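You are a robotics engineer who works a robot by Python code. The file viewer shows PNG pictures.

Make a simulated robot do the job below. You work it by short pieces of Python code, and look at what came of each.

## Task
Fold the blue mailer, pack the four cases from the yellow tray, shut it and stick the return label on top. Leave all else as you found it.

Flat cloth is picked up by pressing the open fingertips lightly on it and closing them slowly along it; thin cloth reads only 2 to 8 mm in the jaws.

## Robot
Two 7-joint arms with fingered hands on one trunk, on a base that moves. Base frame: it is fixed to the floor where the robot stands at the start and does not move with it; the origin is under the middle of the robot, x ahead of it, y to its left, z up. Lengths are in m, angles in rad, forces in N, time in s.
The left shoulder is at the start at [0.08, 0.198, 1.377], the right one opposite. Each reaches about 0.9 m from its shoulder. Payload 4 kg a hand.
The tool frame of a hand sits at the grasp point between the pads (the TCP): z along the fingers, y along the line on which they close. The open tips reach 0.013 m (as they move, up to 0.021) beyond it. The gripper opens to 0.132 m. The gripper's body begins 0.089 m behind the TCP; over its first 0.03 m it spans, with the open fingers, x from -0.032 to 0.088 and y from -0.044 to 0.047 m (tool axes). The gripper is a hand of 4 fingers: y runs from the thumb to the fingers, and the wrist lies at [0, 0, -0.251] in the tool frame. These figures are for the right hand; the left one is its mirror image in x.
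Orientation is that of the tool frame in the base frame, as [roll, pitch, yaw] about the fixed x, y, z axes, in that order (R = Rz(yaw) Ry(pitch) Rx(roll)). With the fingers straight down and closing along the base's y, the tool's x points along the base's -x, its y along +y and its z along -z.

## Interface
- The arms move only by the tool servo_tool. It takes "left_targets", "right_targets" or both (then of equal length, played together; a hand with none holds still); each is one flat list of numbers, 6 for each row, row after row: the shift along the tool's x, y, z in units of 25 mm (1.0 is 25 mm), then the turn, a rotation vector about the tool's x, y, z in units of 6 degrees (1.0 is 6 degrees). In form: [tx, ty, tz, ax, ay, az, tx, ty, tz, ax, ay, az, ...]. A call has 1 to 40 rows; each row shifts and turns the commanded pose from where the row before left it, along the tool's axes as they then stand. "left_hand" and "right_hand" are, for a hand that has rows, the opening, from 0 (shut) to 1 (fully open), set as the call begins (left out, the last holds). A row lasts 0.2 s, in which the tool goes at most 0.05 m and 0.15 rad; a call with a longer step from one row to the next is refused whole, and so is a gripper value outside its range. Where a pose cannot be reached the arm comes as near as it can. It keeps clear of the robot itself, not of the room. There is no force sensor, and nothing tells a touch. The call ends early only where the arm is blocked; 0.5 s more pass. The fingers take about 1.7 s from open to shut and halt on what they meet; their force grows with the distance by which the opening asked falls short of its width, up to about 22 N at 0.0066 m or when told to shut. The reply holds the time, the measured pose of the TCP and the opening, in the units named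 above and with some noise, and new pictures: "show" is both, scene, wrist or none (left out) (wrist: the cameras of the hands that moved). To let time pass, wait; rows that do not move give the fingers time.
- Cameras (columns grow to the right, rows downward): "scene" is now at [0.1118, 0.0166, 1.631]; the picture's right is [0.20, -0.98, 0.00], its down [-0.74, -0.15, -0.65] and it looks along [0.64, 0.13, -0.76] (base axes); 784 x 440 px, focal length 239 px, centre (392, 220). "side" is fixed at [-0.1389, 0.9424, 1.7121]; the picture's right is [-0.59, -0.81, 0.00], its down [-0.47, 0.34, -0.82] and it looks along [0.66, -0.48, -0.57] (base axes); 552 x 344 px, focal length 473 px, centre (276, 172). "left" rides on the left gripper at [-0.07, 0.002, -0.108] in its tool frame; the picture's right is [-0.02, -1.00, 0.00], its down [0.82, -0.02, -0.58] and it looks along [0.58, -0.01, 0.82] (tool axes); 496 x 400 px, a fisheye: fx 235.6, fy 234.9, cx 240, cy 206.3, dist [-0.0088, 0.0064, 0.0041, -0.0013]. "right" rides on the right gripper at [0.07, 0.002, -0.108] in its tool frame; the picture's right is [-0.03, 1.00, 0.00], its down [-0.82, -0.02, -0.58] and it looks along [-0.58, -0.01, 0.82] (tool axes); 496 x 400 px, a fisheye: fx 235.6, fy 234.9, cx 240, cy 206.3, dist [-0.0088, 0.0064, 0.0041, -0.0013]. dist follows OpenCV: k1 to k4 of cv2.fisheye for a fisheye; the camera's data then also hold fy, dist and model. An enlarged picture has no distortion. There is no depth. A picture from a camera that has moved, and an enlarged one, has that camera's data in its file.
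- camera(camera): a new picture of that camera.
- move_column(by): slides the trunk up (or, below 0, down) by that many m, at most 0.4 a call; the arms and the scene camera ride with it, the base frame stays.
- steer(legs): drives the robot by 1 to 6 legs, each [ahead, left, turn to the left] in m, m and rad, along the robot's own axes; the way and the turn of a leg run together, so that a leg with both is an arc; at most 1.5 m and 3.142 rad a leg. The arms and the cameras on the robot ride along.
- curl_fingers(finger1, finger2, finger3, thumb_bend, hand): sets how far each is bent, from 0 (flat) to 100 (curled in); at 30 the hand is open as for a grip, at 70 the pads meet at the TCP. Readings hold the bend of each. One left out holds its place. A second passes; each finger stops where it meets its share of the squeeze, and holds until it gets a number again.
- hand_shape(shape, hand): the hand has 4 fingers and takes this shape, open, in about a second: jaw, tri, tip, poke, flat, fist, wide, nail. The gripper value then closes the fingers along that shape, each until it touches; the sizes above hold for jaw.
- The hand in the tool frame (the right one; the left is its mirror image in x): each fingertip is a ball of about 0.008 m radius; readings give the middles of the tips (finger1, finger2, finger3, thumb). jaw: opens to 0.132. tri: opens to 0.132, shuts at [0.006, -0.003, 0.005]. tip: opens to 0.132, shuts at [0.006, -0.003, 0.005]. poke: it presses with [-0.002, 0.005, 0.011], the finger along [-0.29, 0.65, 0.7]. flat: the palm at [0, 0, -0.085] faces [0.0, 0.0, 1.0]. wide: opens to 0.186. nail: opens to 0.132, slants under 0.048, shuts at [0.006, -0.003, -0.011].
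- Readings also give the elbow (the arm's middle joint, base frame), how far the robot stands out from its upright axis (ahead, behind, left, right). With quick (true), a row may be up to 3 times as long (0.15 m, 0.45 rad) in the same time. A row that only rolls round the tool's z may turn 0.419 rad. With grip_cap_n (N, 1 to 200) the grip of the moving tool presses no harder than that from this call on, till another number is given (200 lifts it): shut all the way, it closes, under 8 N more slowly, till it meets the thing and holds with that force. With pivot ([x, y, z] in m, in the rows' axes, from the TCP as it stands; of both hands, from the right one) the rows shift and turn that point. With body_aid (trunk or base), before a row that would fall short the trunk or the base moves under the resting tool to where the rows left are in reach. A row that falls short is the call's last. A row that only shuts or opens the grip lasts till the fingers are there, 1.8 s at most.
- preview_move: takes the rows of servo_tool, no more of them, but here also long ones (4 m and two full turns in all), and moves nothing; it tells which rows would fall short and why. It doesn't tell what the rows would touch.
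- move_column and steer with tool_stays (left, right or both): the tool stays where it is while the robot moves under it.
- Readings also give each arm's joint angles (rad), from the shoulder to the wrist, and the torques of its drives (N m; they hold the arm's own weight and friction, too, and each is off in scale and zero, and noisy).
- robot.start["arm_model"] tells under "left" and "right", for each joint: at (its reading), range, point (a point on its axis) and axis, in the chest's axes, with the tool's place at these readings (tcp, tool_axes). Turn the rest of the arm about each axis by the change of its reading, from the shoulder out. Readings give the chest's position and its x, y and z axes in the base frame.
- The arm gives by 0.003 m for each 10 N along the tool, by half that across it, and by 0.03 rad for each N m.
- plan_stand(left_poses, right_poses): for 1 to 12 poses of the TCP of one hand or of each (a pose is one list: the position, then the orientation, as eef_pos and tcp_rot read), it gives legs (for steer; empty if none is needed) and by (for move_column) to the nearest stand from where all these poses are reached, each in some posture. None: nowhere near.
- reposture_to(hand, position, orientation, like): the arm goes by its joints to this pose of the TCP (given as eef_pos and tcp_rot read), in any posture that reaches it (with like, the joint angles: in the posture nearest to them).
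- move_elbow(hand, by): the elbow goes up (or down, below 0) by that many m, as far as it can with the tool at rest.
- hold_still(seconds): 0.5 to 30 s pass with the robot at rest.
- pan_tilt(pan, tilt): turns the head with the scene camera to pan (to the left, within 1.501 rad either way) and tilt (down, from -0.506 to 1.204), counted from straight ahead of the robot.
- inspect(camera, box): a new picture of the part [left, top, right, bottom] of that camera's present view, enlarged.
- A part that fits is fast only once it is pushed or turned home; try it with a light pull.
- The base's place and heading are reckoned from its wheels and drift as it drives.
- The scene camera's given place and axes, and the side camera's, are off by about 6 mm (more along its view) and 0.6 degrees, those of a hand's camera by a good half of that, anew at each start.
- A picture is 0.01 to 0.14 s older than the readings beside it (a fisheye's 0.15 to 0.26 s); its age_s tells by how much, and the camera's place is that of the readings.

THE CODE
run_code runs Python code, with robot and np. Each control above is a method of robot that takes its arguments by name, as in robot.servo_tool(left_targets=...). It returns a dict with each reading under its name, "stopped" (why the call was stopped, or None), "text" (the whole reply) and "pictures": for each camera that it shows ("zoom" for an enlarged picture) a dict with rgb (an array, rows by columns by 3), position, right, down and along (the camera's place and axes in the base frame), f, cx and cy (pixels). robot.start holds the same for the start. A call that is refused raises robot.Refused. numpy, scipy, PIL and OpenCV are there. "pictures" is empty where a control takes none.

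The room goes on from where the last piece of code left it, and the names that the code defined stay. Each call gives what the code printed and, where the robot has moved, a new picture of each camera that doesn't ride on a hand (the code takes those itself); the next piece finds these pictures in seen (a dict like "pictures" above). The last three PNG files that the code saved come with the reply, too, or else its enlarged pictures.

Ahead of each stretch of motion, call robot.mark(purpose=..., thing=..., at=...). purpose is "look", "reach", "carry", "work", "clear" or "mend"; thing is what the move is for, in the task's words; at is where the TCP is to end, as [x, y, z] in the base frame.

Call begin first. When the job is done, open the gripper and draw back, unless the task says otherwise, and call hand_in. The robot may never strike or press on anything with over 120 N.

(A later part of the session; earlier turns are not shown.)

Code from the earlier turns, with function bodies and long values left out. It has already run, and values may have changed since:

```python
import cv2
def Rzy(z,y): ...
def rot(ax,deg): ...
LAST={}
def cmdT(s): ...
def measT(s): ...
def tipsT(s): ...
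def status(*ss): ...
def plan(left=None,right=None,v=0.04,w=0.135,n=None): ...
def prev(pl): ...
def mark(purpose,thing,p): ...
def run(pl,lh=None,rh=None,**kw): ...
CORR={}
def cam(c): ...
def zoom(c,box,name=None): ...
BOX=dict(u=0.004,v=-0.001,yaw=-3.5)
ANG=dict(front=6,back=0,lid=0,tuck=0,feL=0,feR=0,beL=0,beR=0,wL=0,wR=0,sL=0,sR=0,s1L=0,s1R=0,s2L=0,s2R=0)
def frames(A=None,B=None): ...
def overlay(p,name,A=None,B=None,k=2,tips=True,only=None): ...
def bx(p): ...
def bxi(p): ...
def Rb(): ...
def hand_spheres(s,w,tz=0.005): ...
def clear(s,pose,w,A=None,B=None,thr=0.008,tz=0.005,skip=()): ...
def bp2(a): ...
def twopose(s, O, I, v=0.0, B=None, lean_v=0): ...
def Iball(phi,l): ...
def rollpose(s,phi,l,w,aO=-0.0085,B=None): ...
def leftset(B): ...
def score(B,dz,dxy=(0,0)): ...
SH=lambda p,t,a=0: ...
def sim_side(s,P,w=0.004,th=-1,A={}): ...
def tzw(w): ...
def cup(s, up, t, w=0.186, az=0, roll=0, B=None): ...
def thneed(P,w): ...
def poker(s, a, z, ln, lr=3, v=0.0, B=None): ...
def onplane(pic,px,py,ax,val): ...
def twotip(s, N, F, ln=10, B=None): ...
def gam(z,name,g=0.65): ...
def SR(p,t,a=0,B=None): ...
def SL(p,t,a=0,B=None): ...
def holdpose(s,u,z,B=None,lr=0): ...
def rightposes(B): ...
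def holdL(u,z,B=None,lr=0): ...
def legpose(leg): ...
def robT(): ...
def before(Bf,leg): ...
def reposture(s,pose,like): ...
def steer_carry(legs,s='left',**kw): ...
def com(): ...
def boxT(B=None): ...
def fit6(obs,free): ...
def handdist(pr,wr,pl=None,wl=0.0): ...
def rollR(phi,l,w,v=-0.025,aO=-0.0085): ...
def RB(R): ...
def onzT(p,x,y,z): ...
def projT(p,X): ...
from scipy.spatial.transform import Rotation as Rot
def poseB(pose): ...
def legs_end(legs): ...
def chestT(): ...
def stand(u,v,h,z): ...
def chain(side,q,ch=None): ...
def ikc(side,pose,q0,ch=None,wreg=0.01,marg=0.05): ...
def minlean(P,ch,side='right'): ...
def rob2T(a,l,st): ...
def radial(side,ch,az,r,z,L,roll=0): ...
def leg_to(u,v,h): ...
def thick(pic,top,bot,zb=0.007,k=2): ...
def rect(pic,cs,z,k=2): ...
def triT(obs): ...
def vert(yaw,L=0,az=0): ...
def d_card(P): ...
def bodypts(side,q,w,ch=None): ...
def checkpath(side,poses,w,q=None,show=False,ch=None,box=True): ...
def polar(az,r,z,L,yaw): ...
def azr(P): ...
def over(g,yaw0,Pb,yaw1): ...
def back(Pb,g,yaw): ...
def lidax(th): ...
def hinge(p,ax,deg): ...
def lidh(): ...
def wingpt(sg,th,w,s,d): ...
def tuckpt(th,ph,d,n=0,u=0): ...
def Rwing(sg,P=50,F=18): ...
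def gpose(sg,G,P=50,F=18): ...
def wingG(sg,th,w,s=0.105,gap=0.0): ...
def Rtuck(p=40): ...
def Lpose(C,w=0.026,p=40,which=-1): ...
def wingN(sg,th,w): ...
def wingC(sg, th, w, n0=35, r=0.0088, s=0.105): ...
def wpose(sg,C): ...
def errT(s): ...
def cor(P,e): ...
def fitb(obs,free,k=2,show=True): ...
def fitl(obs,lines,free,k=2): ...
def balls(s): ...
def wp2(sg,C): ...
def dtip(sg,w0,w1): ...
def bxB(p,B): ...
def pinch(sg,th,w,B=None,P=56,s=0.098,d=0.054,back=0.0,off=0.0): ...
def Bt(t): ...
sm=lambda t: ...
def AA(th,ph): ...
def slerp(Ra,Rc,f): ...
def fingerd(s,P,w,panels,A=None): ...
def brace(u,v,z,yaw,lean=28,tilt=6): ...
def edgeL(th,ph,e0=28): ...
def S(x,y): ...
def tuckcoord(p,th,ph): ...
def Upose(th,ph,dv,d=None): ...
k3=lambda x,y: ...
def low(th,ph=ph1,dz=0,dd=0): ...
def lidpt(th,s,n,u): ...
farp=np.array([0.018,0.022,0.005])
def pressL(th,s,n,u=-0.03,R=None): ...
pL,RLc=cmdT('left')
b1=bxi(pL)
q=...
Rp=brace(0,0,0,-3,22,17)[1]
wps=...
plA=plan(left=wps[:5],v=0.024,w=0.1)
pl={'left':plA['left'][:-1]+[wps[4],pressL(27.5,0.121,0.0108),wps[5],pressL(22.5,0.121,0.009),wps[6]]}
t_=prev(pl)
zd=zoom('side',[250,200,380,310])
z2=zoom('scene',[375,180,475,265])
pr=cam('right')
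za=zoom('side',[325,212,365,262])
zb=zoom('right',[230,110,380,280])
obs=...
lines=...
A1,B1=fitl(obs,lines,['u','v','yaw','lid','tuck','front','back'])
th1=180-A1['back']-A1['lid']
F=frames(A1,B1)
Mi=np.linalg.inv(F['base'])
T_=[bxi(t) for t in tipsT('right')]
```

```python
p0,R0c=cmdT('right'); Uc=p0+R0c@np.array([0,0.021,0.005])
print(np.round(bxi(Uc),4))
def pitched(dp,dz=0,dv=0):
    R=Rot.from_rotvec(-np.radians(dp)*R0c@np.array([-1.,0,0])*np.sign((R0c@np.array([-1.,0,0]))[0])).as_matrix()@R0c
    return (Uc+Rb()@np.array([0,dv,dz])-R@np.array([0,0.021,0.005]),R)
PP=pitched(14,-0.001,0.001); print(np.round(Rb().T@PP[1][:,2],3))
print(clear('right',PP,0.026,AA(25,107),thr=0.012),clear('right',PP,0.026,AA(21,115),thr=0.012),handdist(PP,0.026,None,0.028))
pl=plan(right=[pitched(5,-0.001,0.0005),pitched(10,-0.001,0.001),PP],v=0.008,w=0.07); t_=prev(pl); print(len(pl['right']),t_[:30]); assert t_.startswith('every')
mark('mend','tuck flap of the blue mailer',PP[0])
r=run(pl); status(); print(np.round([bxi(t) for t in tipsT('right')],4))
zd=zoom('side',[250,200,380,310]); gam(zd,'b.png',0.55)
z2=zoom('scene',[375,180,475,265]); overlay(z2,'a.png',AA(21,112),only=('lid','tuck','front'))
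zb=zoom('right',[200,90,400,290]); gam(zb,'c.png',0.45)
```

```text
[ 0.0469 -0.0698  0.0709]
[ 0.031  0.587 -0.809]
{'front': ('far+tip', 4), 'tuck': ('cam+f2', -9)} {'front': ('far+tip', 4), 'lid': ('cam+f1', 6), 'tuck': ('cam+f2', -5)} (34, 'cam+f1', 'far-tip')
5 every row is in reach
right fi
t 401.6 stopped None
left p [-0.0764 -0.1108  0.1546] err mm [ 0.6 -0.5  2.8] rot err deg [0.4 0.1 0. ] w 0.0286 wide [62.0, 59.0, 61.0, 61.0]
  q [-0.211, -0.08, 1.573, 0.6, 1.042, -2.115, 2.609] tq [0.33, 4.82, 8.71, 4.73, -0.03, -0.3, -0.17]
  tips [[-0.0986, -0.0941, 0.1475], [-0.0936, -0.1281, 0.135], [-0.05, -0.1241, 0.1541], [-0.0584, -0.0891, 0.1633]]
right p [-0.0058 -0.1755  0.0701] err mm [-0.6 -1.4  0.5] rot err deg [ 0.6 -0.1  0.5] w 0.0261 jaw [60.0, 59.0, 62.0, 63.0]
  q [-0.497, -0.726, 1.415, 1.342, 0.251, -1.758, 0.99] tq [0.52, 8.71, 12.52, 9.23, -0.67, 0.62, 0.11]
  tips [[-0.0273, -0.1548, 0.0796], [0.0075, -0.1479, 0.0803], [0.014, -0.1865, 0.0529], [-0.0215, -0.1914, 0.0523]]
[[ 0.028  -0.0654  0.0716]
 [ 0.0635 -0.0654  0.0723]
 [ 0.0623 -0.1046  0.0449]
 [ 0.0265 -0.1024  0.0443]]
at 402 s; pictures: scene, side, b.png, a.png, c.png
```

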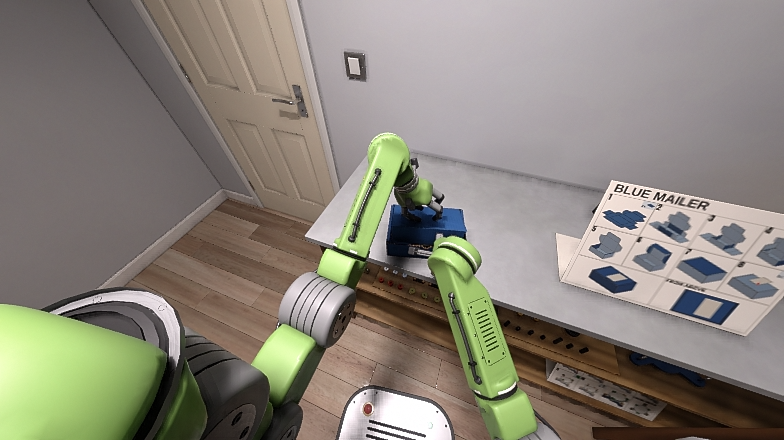

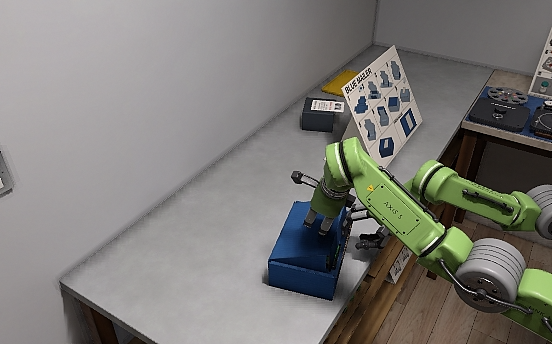

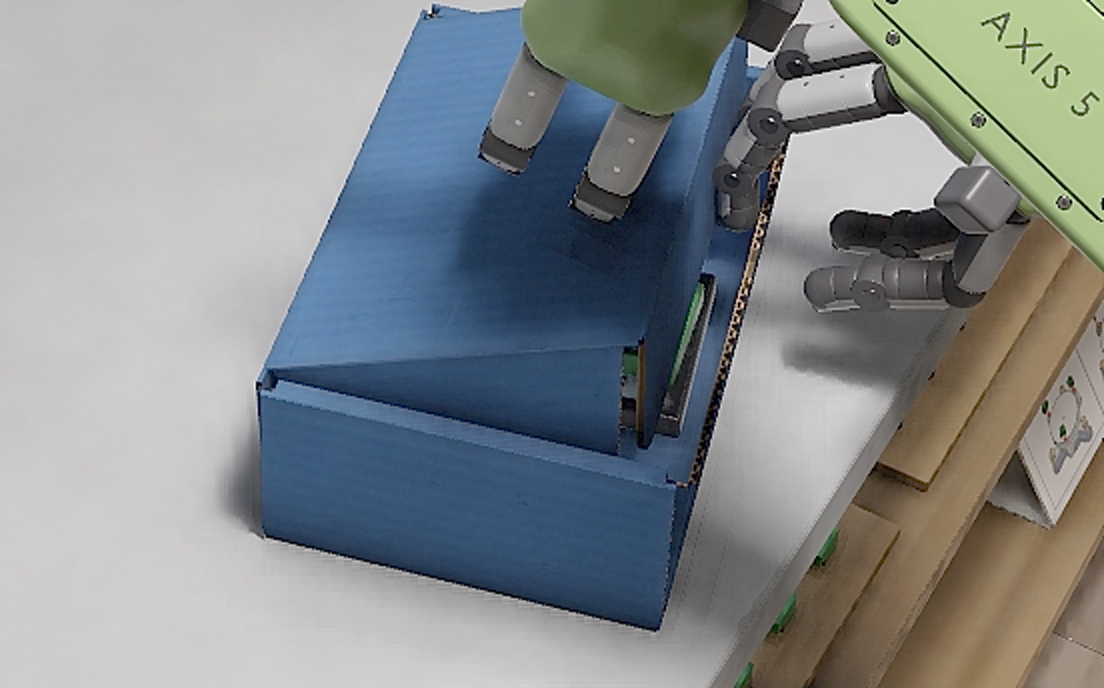

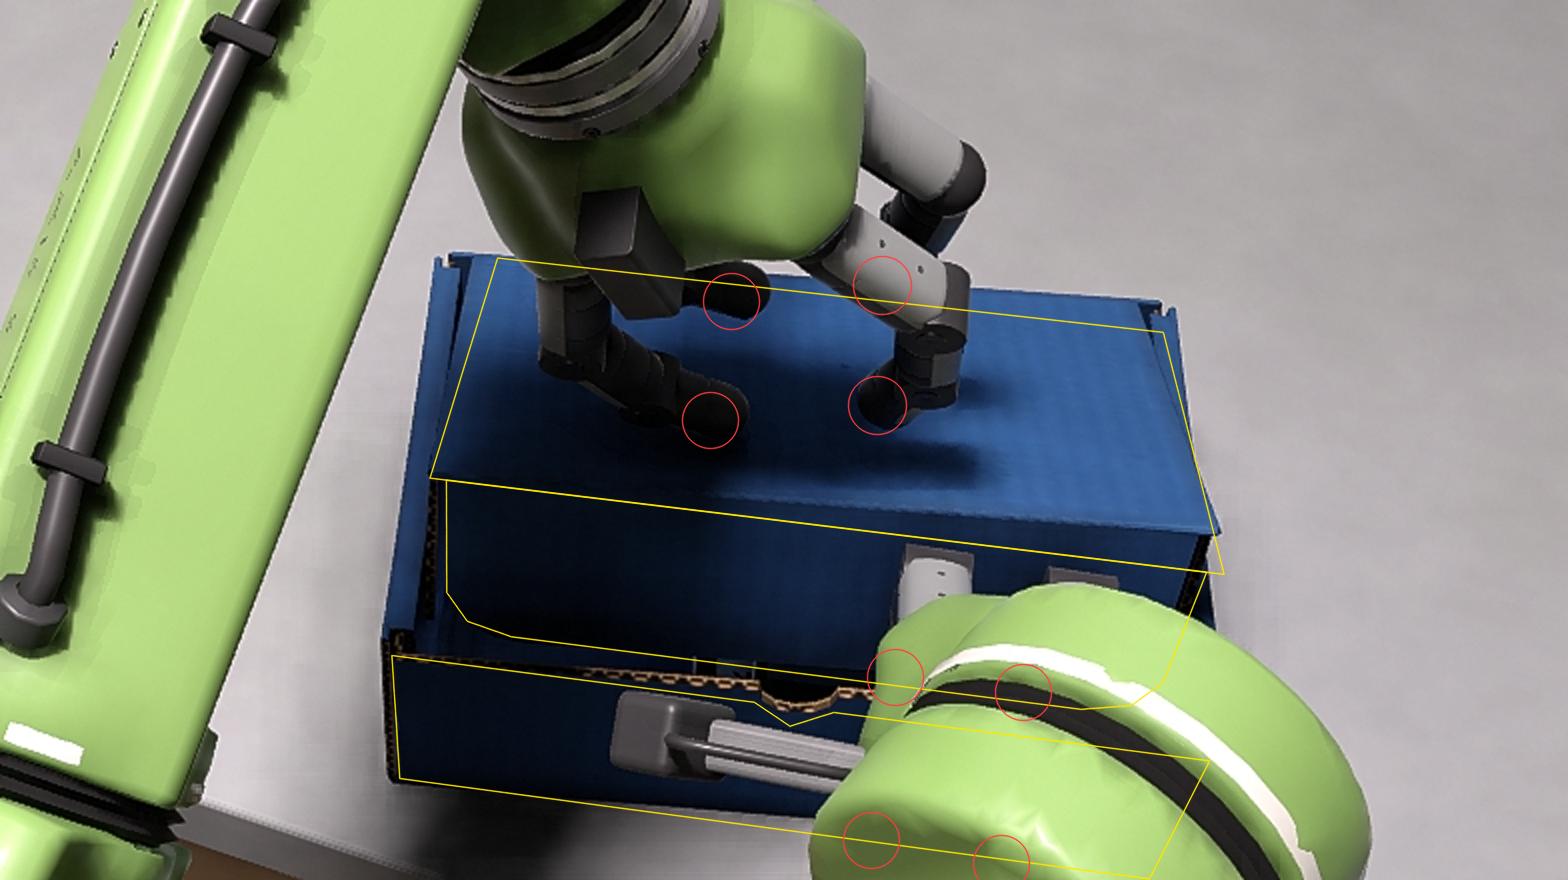

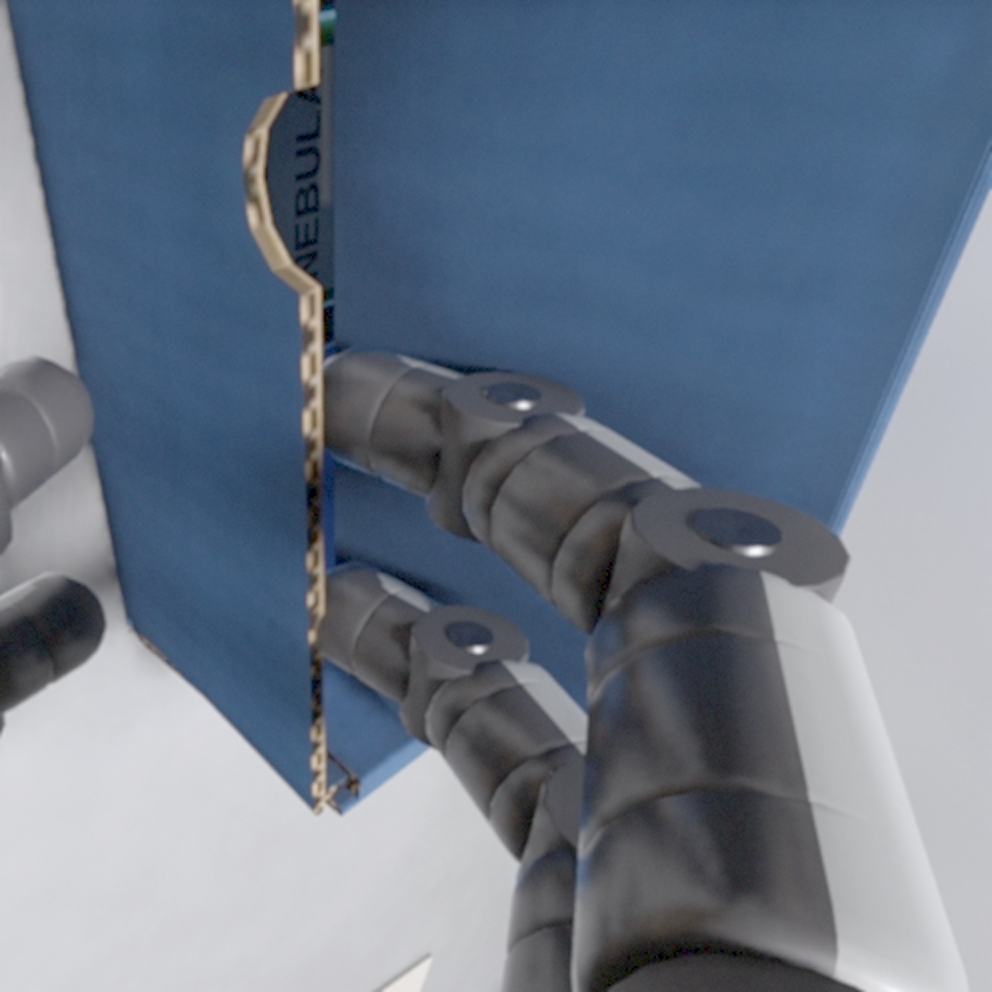

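```python
ANG.update(AA(22,110))
pr=cam('right')
obs=[(z2,*S(429,463),'lid',-0.1055,0.297),(z2,*S(1220,531),'lid',0.1055,0.297),(z2,*S(396,655),'front',-0.113,-0.1505),(z2,*S(451,253),'back',-0.113,0.151),(z2,*S(1161,301),'back',0.113,0.151)]
lines=[(z2,[S(700,657),S(800,666),S(870,672)],'tuck',(-0.08,0.367),(0.08,0.367),0),(z2,[S(450,787),S(800,816)],'front',(-0.1,-0.075),(0.1,-0.075),0),(z2,[S(600,673),S(750,686),S(860,693)],'front',(-0.1,-0.1505),(0.1,-0.1505),0),
       (zb,[(333,30),(333,300)],'tuck',(-0.02,0.367),(0.05,0.367),0),(zb,[(985,170),(850,500)],'lid',(0.0,0.297),(0.06,0.297),0.0),(zb,[(307,30),(312,400),(318,780)],'front',(-0.04,-0.1505),(0.04,-0.1505),0)]
A1,B1=fitl(obs,lines,['u','v','yaw','lid','tuck','front','back'])
th1=180-A1['back']-A1['lid']; ph1=A1['tuck']; print(th1)
F=frames(A1,B1); Mi=np.linalg.inv(F['base'])
print('tip',(Mi@F['tuck']@[0,0.367,0,1])[:3],'wall top',(Mi@F['front']@[0,-0.1505,0,1])[:3],'crease',(Mi@F['lid']@[0,0.297,0,1])[:3])
BOX.update(B1); ANG.update(A1)
print(np.round([bxi(t) for t in tipsT('right')],4)); print(np.round([bxi(t) for t in tipsT('left')],4))
pL,RLc=cmdT('left'); f_=bxi(pL+RLc@farp); c,m=lidax(th1); print('far+ cmd',f_,(f_-lidh())@c,-(f_-lidh())@m)
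pL,RLm=measT('left'); f_=bxi(tipsT('left')[1]); print('far+ meas',f_,(f_-lidh())@c,-(f_-lidh())@m)
overlay(z2,'a.png',only=('lid','tuck','front'))
```

```text
{'u': -0.0736, 'v': -0.0941, 'yaw': 14.3157, 'lid': 72.8577, 'tuck': 107.0785, 'front': 85.3474, 'back': 86.1722} res mm [ 0.1  2.2 -0.4  0.6 -0.4  0.3  0.5 -1.7  0.1 -0.6 -0.4 -0.2 -0.1  0.2 -0.3 -0.1 -0.  -0.6  0.4  0.2  1.1  0.1  0.6  0.4  0.2]
20.970079613182975
tip [-0.     -0.061   0.0582] wall top [-0.     -0.0811  0.0753] crease [-0.     -0.0563  0.1281]
[[ 0.0298 -0.0703  0.0716]
 [ 0.0653 -0.0722  0.0723]
 [ 0.062  -0.1112  0.0449]
 [ 0.0264 -0.1072  0.0443]]
[[-0.0242  0.0061  0.1395]
 [-0.0278 -0.028   0.127 ]
 [ 0.0155 -0.0349  0.1461]
 [ 0.016   0.0011  0.1553]]
far+ cmd [-0.0262 -0.0278  0.1262] 0.11879119292129395 0.008443075900629222
far+ meas [-0.0278 -0.028   0.127 ] 0.11926799227343758 0.00908963073094312
at 402 s; pictures: a.png
```

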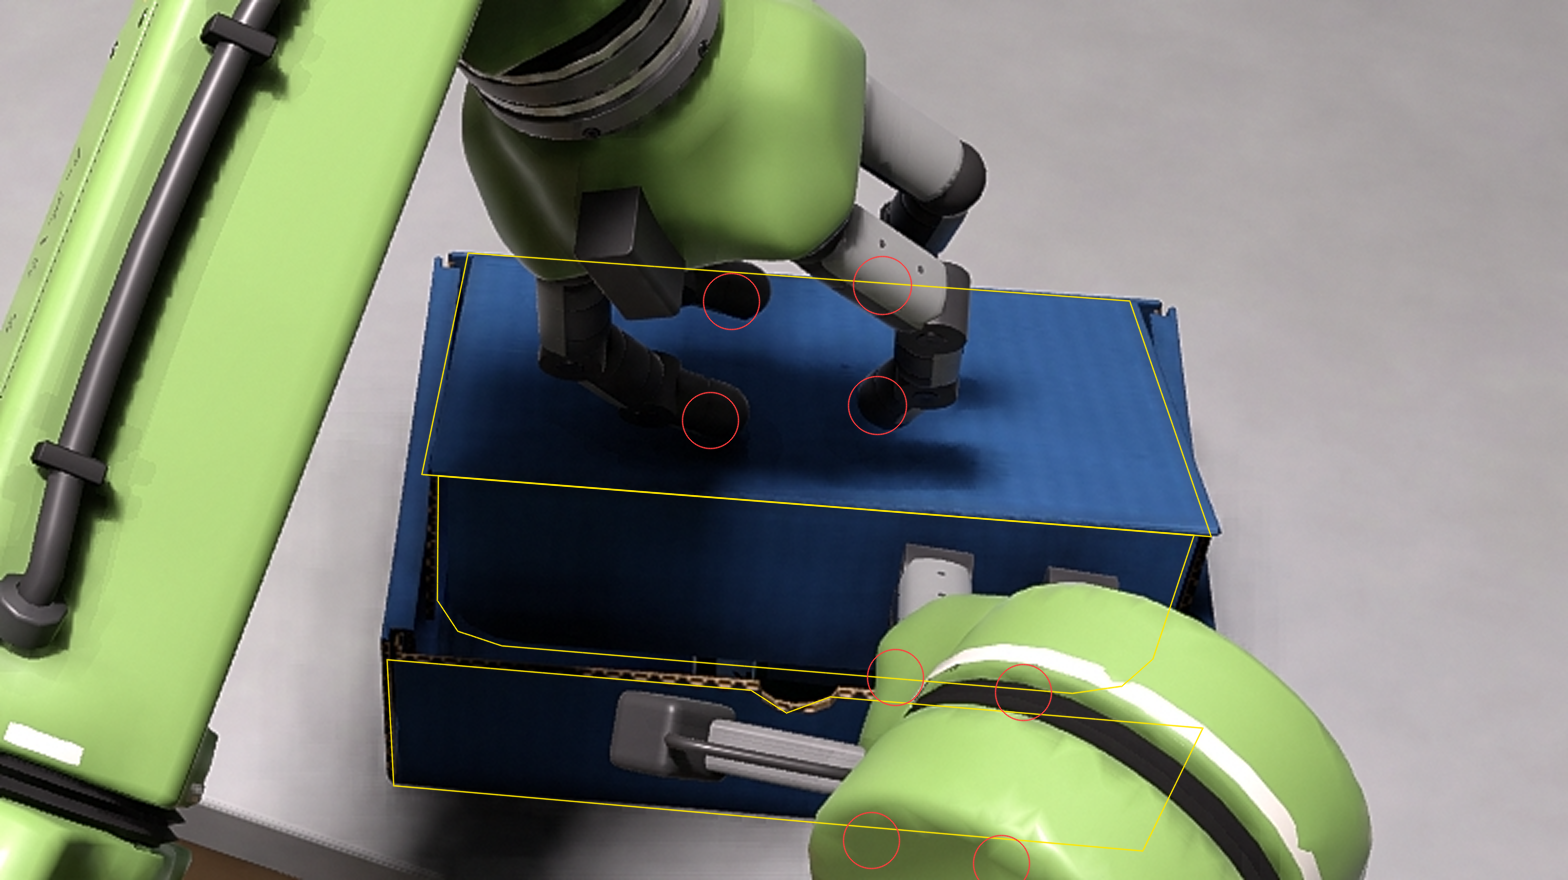

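```python
p0,R0c=cmdT('right'); Uc=p0+R0c@np.array([0,0.021,0.005])
def RU(dp,d):
    R=Rot.from_rotvec(np.radians(dp)*Rb()@np.array([1.,0,0])).as_matrix()@R0c
    return (Uc+Rb()@np.array(d)-R@np.array([0,0.021,0.005]),R)
rowsR=[RU(1,[0,0.0005,0.004]),RU(3,[0,0,0.011]),RU(5,[0,-0.004,0.018]),RU(6,[0.002,-0.014,0.025]),RU(7,[0.008,-0.03,0.035]),RU(7,[0.018,-0.045,0.047]),RU(7,[0.028,-0.056,0.058]),RU(7,[0.034,-0.061,0.064])]
pL,RLc=cmdT('left'); u_=bxi(pL+RLc@farp)[0]
def PL_(th,s): return pressL(th,s,0.0085,u_,RLc)
rowsL=[(pL,RLc)]*3+[PL_(20,0.119),PL_(17,0.120),PL_(13,0.121),PL_(9,0.122),PL_(5,0.123),PL_(1.5,0.124),PL_(-1,0.124),PL_(-2.3,0.124)]
rowsR+= [rowsR[-1]]*(len(rowsL)-len(rowsR))
for Pr_,Pl_ in zip(rowsR,rowsL): print(np.round(bxi(Pr_[0]),3),np.round(Rb().T@Pr_[1][:,2],2),clear('right',Pr_,0.026,thr=0.006),handdist(Pr_,0.026,Pl_,0.028)[0])
print(clear('left',rowsL[-1],0.028,AA(-1,85),thr=0.008))
pl={'left':rowsL,'right':rowsR}; t_=prev(pl); print(t_[:30]); assert t_.startswith('every')
mark('work','lid of the blue mailer',rowsL[-1][0])
r=run(pl); status()
ANG.update(AA(0,84))
zd=zoom('side',[250,200,380,310]); gam(zd,'b.png',0.55)
z2=zoom('scene',[375,180,475,265]); overlay(z2,'a.png',only=('lid','front'))
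pr=cam('right'); gam(pr,'c.png')
```

```text
[ 0.046 -0.094  0.065] [ 0.06  0.6  -0.8 ] {'front': ('far+tip', -3), 'tuck': ('cam+f2', -1)} 33
[ 0.046 -0.094  0.072] [ 0.06  0.63 -0.78] {'front': ('far+tip', -1), 'tuck': ('cam+f2', 1)} 33
[ 0.046 -0.098  0.078] [ 0.06  0.65 -0.76] {'front': ('far+tip', 4)} 35
[ 0.048 -0.107  0.085] [ 0.06  0.67 -0.74] {} 41
[ 0.054 -0.123  0.094] [ 0.06  0.68 -0.73] {} 48
[ 0.064 -0.138  0.106] [ 0.06  0.68 -0.73] {} 55
[ 0.074 -0.149  0.117] [ 0.06  0.68 -0.73] {} 63
[ 0.08  -0.154  0.123] [ 0.06  0.68 -0.73] {} 66
[ 0.08  -0.154  0.123] [ 0.06  0.68 -0.73] {} 64
[ 0.08  -0.154  0.123] [ 0.06  0.68 -0.73] {} 64
[ 0.08  -0.154  0.123] [ 0.06  0.68 -0.73] {} 64
{'lid': ('far+tip', -5)}
every row is in reach
left fin
t 404.1 stopped None
left p [-0.0721 -0.1273  0.1048] err mm [ 0.9 -1.2 -0.1] rot err deg [-0.   0.2  0. ] w 0.0285 wide [62.0, 63.0, 61.0, 61.0]
  q [-0.222, -0.225, 1.541, 0.696, 0.974, -2.004, 2.534] tq [-0.24, 5.81, 10.26, 5.63, 0.27, 0.33, -0.14]
  tips [[-0.0942, -0.1107, 0.0976], [-0.0857, -0.1446, 0.0876], [-0.0456, -0.1406, 0.1044], [-0.054, -0.1056, 0.1133]]
right p [ 0.0435 -0.2231  0.1331] err mm [1.  0.6 1.9] rot err deg [0.2 0.1 0.2] w 0.0252 jaw [61.0, 62.0, 62.0, 63.0]
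  q [-0.497, -1.066, 1.447, 1.77, 0.216, -1.763, 0.972] tq [-0.58, 3.64, 9.26, 7.8, -0.33, 0.44, 0.04]
  tips [[0.0228, -0.2058, 0.1438], [0.0585, -0.2028, 0.1428], [0.0627, -0.2322, 0.1141], [0.0271, -0.2368, 0.1142]]
at 404 s; pictures: scene, side, b.png, a.png, c.png
```

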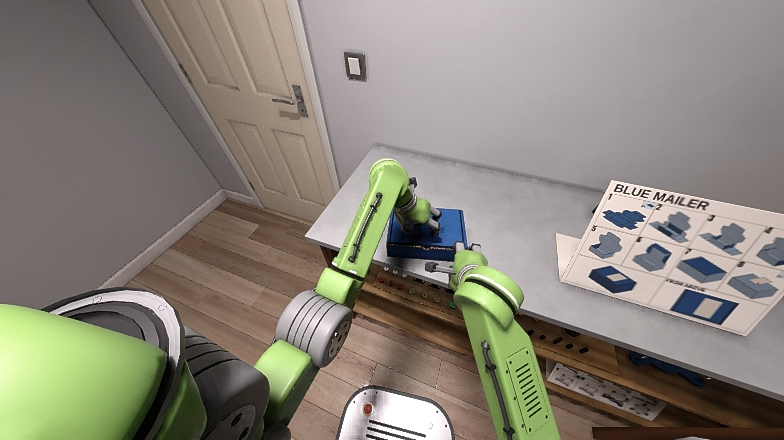

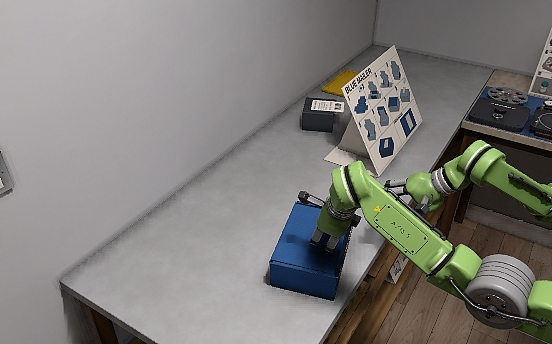

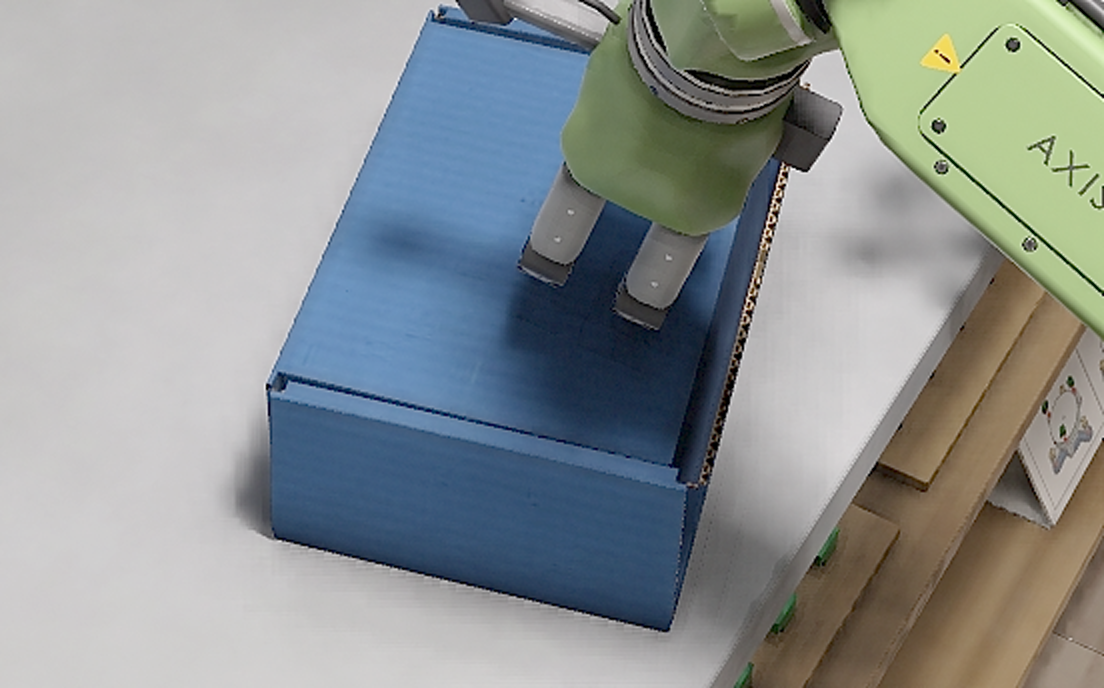

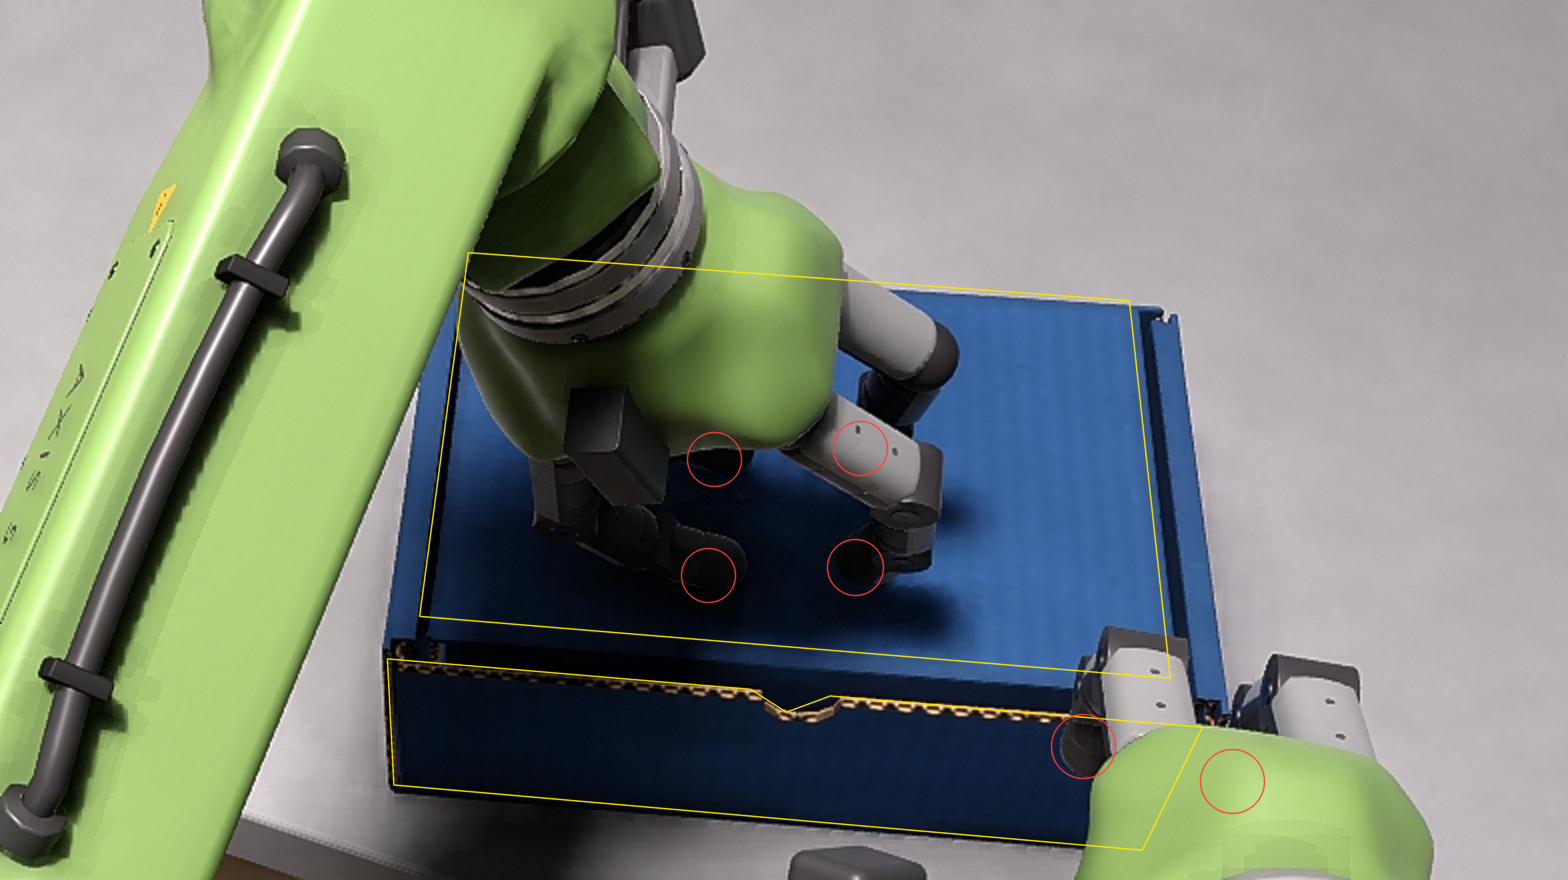

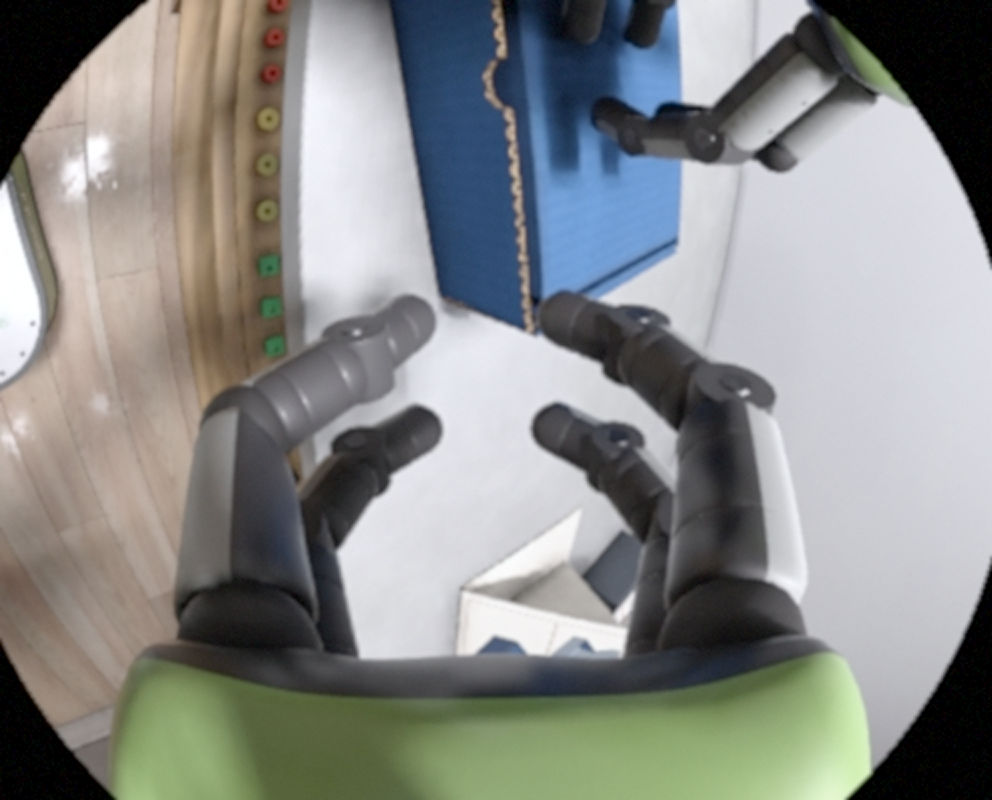

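```python
za=zoom('side',[295,85,365,140]); gam(za,'a.png',0.8)
zb=zoom('scene',[570,175,784,335]); gam(zb,'b.png',0.9)
zc=zoom('scene',[660,275,760,332]); gam(zc,'c.png',0.9)
```

```text
at 404 s; pictures: a.png, b.png, c.png
```

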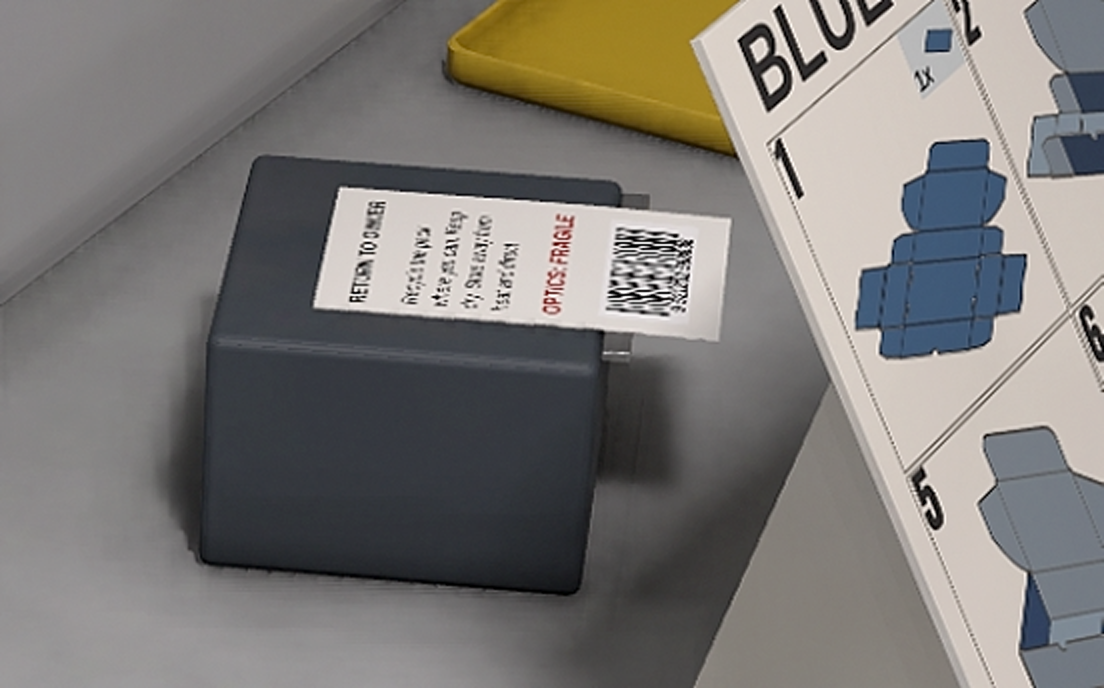

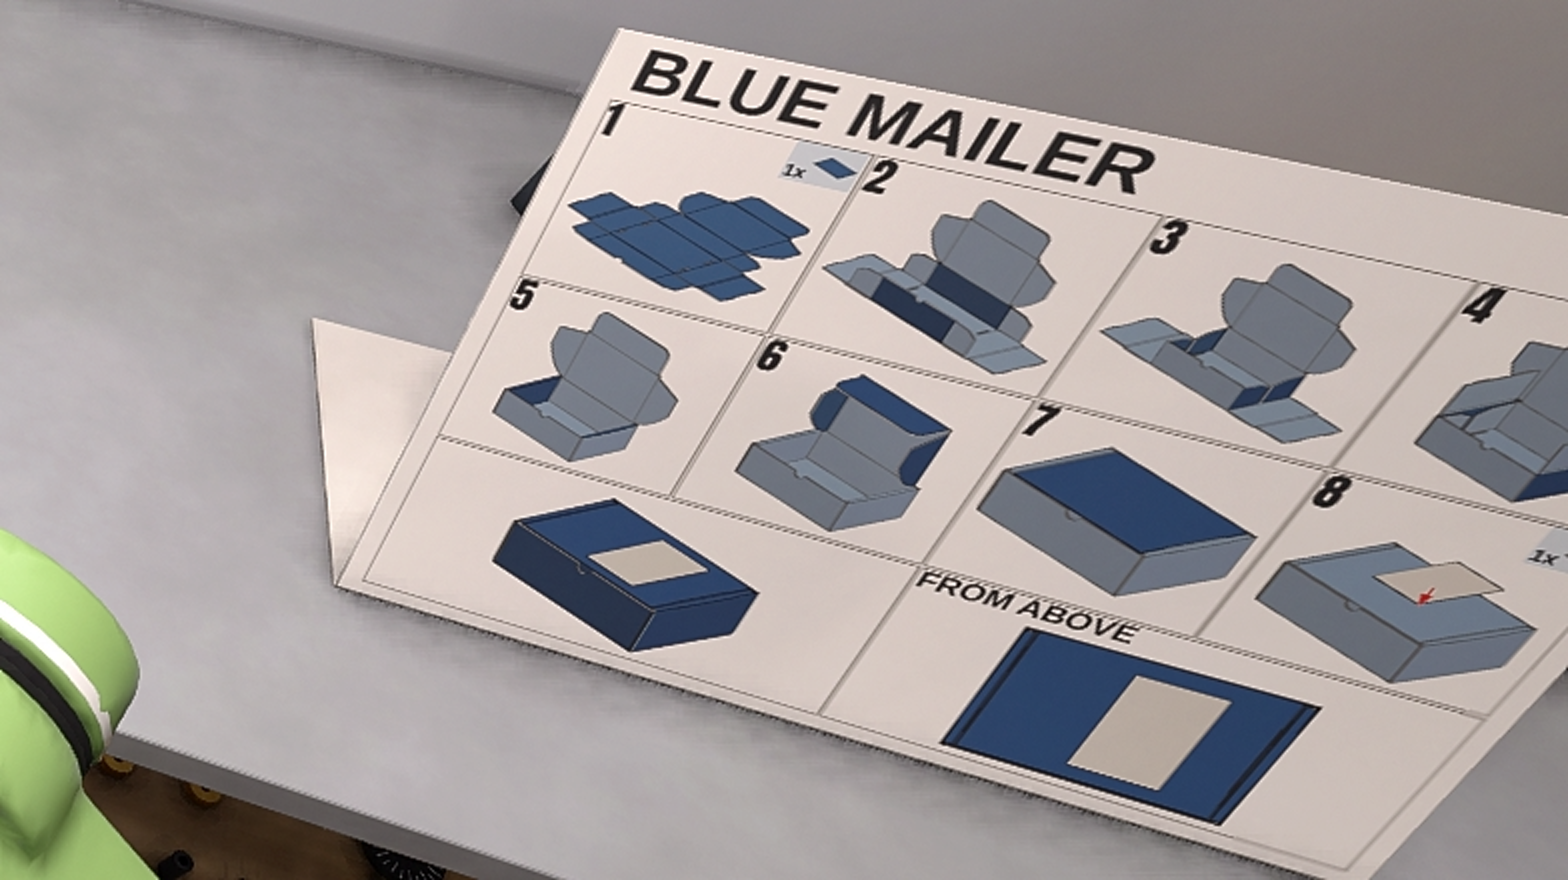

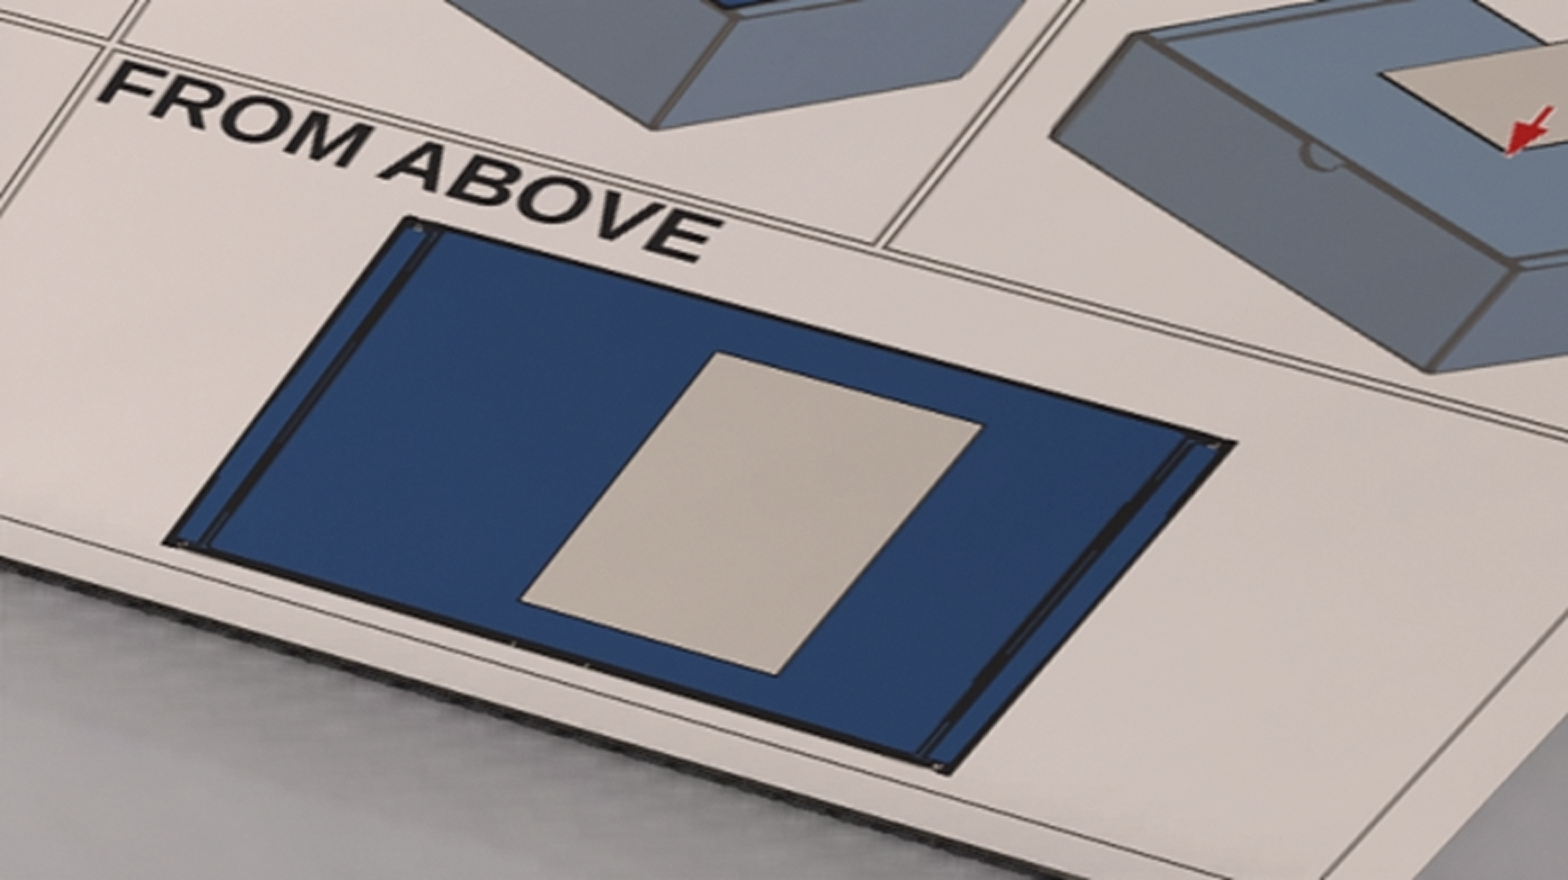

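```python
H=cv2.getPerspectiveTransform(np.float32([(405,216),(1238,441),(950,773),(163,542)]),np.float32([(-0.117,0.077),(0.117,0.077),(0.117,-0.077),(-0.117,-0.077)]))
Lc=cv2.perspectiveTransform(np.float32([[(717,351),(984,426),(777,676),(521,600)]]),H)[0]; print(np.round(Lc,4),Lc.mean(0))
print(CORR)
# side picture: offset from the odometry is about 8 mm
for nm,(x,y),z in [('lab back-left',(313,307),0.0785),('lab back-right',(339,186),0.0785),('lab free-right',(731,218),0.0785),('lab free-left',(718,341),0.0785),
                   ('disp bottom BL',(200,562),0.005),('disp bottom FL',(580,594),0.005),('disp top BL',(211,338),0.076),('disp top BR',(256,156),0.076),('disp top FR',(620,182),0.076),('disp top FL',(600,370),0.076),('bar L',(629,356),0.076),('bar R',(650,196),0.076)]:
    print(nm,np.round(onzT(za,x/2,y/2,z),4))
print('card foot',np.round(onzT(zb,314/2,318/2,0.005),4),np.round(onzT(zb,335/2,586/2,0.005),4),np.round(onzT(zb,450/2,351/2,0.005),4),np.round(onzT(zb,1340/2,878/2,0.005),4))
print('disp corner from scene',np.round(onzT(zb,511/2,203/2,0.005),4))
print('card top left',triT([(zb,618/2,28/2),(za,693/2,39/2)]) if 0 else '')
```

```text
[[-0.0173  0.0581]
 [ 0.058   0.0573]
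 [ 0.0584 -0.059 ]
 [-0.0169 -0.0584]] [ 0.0205 -0.0005]
{'left': array([-0.0001,  0.0028,  0.0036,  0.0015, -0.0006,  0.0016]), 'right': array([-0.0015,  0.0027, -0.0027,  0.0002, -0.001 ,  0.0009])}
lab back-left [0.4882 0.223  0.0785]
lab back-right [0.5589 0.2538 0.0785]
lab free-right [0.6022 0.148  0.0785]
lab free-left [0.5315 0.1176 0.0785]
disp bottom BL [0.4581 0.2398 0.005 ]
disp bottom FL [0.5008 0.1395 0.005 ]
disp top BL [0.4606 0.2402 0.076 ]
disp top BR [0.5674 0.2866 0.076 ]
disp top FR [0.6104 0.1878 0.076 ]
disp top FL [0.5027 0.1396 0.076 ]
bar L [0.5144 0.1365 0.076 ]
bar R [0.6069 0.1762 0.076 ]
card foot [0.346  0.0928 0.005 ] [ 0.3427 -0.1012  0.005 ] [0.4221 0.0935 0.005 ] [ 0.766  -0.1013  0.005 ]
disp corner from scene [0.4779 0.2453 0.005 ]
card top left
at 404 s; pictures: none, as the robot has not moved
```

```python
zk=zoom('side',[310,35,440,185]); gam(zk,'a.png',0.8)
def Rpin(az,p,roll=0):
    a,pp=np.radians(az),np.radians(p); z=np.array([np.cos(a)*np.cos(pp),np.sin(a)*np.cos(pp),-np.sin(pp)])
    y=np.array([0,0,-1.]); y=y-z*(y@z); y/=np.linalg.norm(y)
    return Rzy(z,y)@rot([0,0,1],roll)
LAB=dict(fr=np.array([0.6022,0.148]),ax=112.3,z=0.0785)
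def labpt(a,b,dz=0):  # a: from the free edge inward, b: from the right edge to the left
    t=np.radians(LAB['ax']); return np.r_[LAB['fr']+a*np.array([np.cos(t),np.sin(t)])+b*np.array([-np.sin(t),np.cos(t)]),LAB['z']+dz]
PIN=np.array([0.018,0,0.005])
def pinpose(P,R,back=0): return (P-R@PIN-back*R[:,2]*np.array([1,1,0]),R)
def cardclear(side,q,w,ch):
    pts,ax,p,R=chain(side,q,ch)
    C,r,nm=hand_spheres(side,w); X=p+C@R.T
    dh=sorted((d_card(x)-rr,n) for x,rr,n in zip(X,r,nm))[0]
    da=sorted((d_card(x)-rr,n) for x,rr,n in bodypts(side,q,w,ch) if n in('l1','l2','l3','fore'))[0]
    dt=min([(x[2]-rr-0.005,n) for x,rr,n in bodypts(side,q,w,ch) if x[1]>-0.235-rr and n in('l1','l2','l3','fore','wrist')]+[(9,'')])
    return 'hand %d %s'%(dh[0]*1000,dh[1]),'arm %d %s'%(da[0]*1000,da[1]),'table %d %s'%(dt[0]*1000,dt[1])
qr=np.array(LAST['right_joint angles'])
print(chain('right',qr)[0].round(3), robT())
for (u,v,h,z) in [(0.591,-0.49,112.4,0.403),(0.595,-0.49,103,0.403),(0.595,-0.49,95,0.403),(0.595,-0.49,100,0.34)]:
    ch=stand(u,v,h,z)
    for az,p in [(184,12),(190,10)]:
        R=Rpin(az,p); P=pinpose(labpt(0.0105,0.014),R)
        for q0 in ([0.1,0.3,0.7,0.5,1.4,-1.9,1.0],):
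            q,e,an=ikc('right',P,q0,ch,marg=0.03)
            print((u,v,h,z),az,p,np.round(q,2),round(e*1000,1),round(an,1),cardclear('right',q,0.02,ch))
```

```text
[[ 0.207 -0.573  0.503]
 [ 0.207 -0.573  0.403]
 [ 0.296 -0.69   0.322]
 [ 0.238 -0.614  0.179]
 [ 0.177 -0.533  0.203]
 [ 0.072 -0.395  0.317]
 [ 0.064 -0.348  0.266]] (array([ 0.0207, -0.6797]), np.float64(98.92405892144671))
(0.591, -0.49, 112.4, 0.403) 184 12 [ 0.58  0.24  1.06  0.06  2.09 -2.21  2.1 ] 0.0 0.0 ('hand 24 block', 'arm -1 l3', 'table 62 wrist')
(0.591, -0.49, 112.4, 0.403) 190 10 [ 0.57  0.44  0.82  0.06  2.19 -2.37  2.14] 0.0 0.0 ('hand 32 far+tip', 'arm -9 l3', 'table 55 wrist')
(0.595, -0.49, 103, 0.403) 184 12 [ 0.35  0.39  0.89  0.06  2.05 -2.12  2.04] 0.0 0.0 ('hand 24 block', 'arm 9 fore', 'table 62 wrist')
(0.595, -0.49, 103, 0.403) 190 10 [ 0.35  0.63  0.59  0.06  2.13 -2.26  2.04] 0.0 0.0 ('hand 32 far+tip', 'arm 2 l3', 'table 55 wrist')
(0.595, -0.49, 95, 0.403) 184 12 [ 0.18  0.58  0.67  0.06  2.02 -2.06  1.98] 0.0 0.0 ('hand 24 block', 'arm 14 fore', 'table 62 wrist')
(0.595, -0.49, 95, 0.403) 190 10 [ 0.18  0.93  0.19  0.09  2.08 -2.18  1.94] 0.0 0.0 ('hand 32 far+tip', 'arm 9 l3', 'table 55 wrist')
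(0.595, -0.49, 100, 0.34) 184 12 [ 0.29  0.37  1.05  0.06  2.09 -2.15  2.19] 0.0 0.0 ('hand 24 block', 'arm 7 l3', 'table 62 wrist')
(0.595, -0.49, 100, 0.34) 190 10 [ 0.28  0.57  0.8   0.06  2.19 -2.3   2.22] 0.0 0.0 ('hand 32 far+tip', 'arm 2 l3', 'table 55 wrist')
at 404 s; pictures: a.png
```

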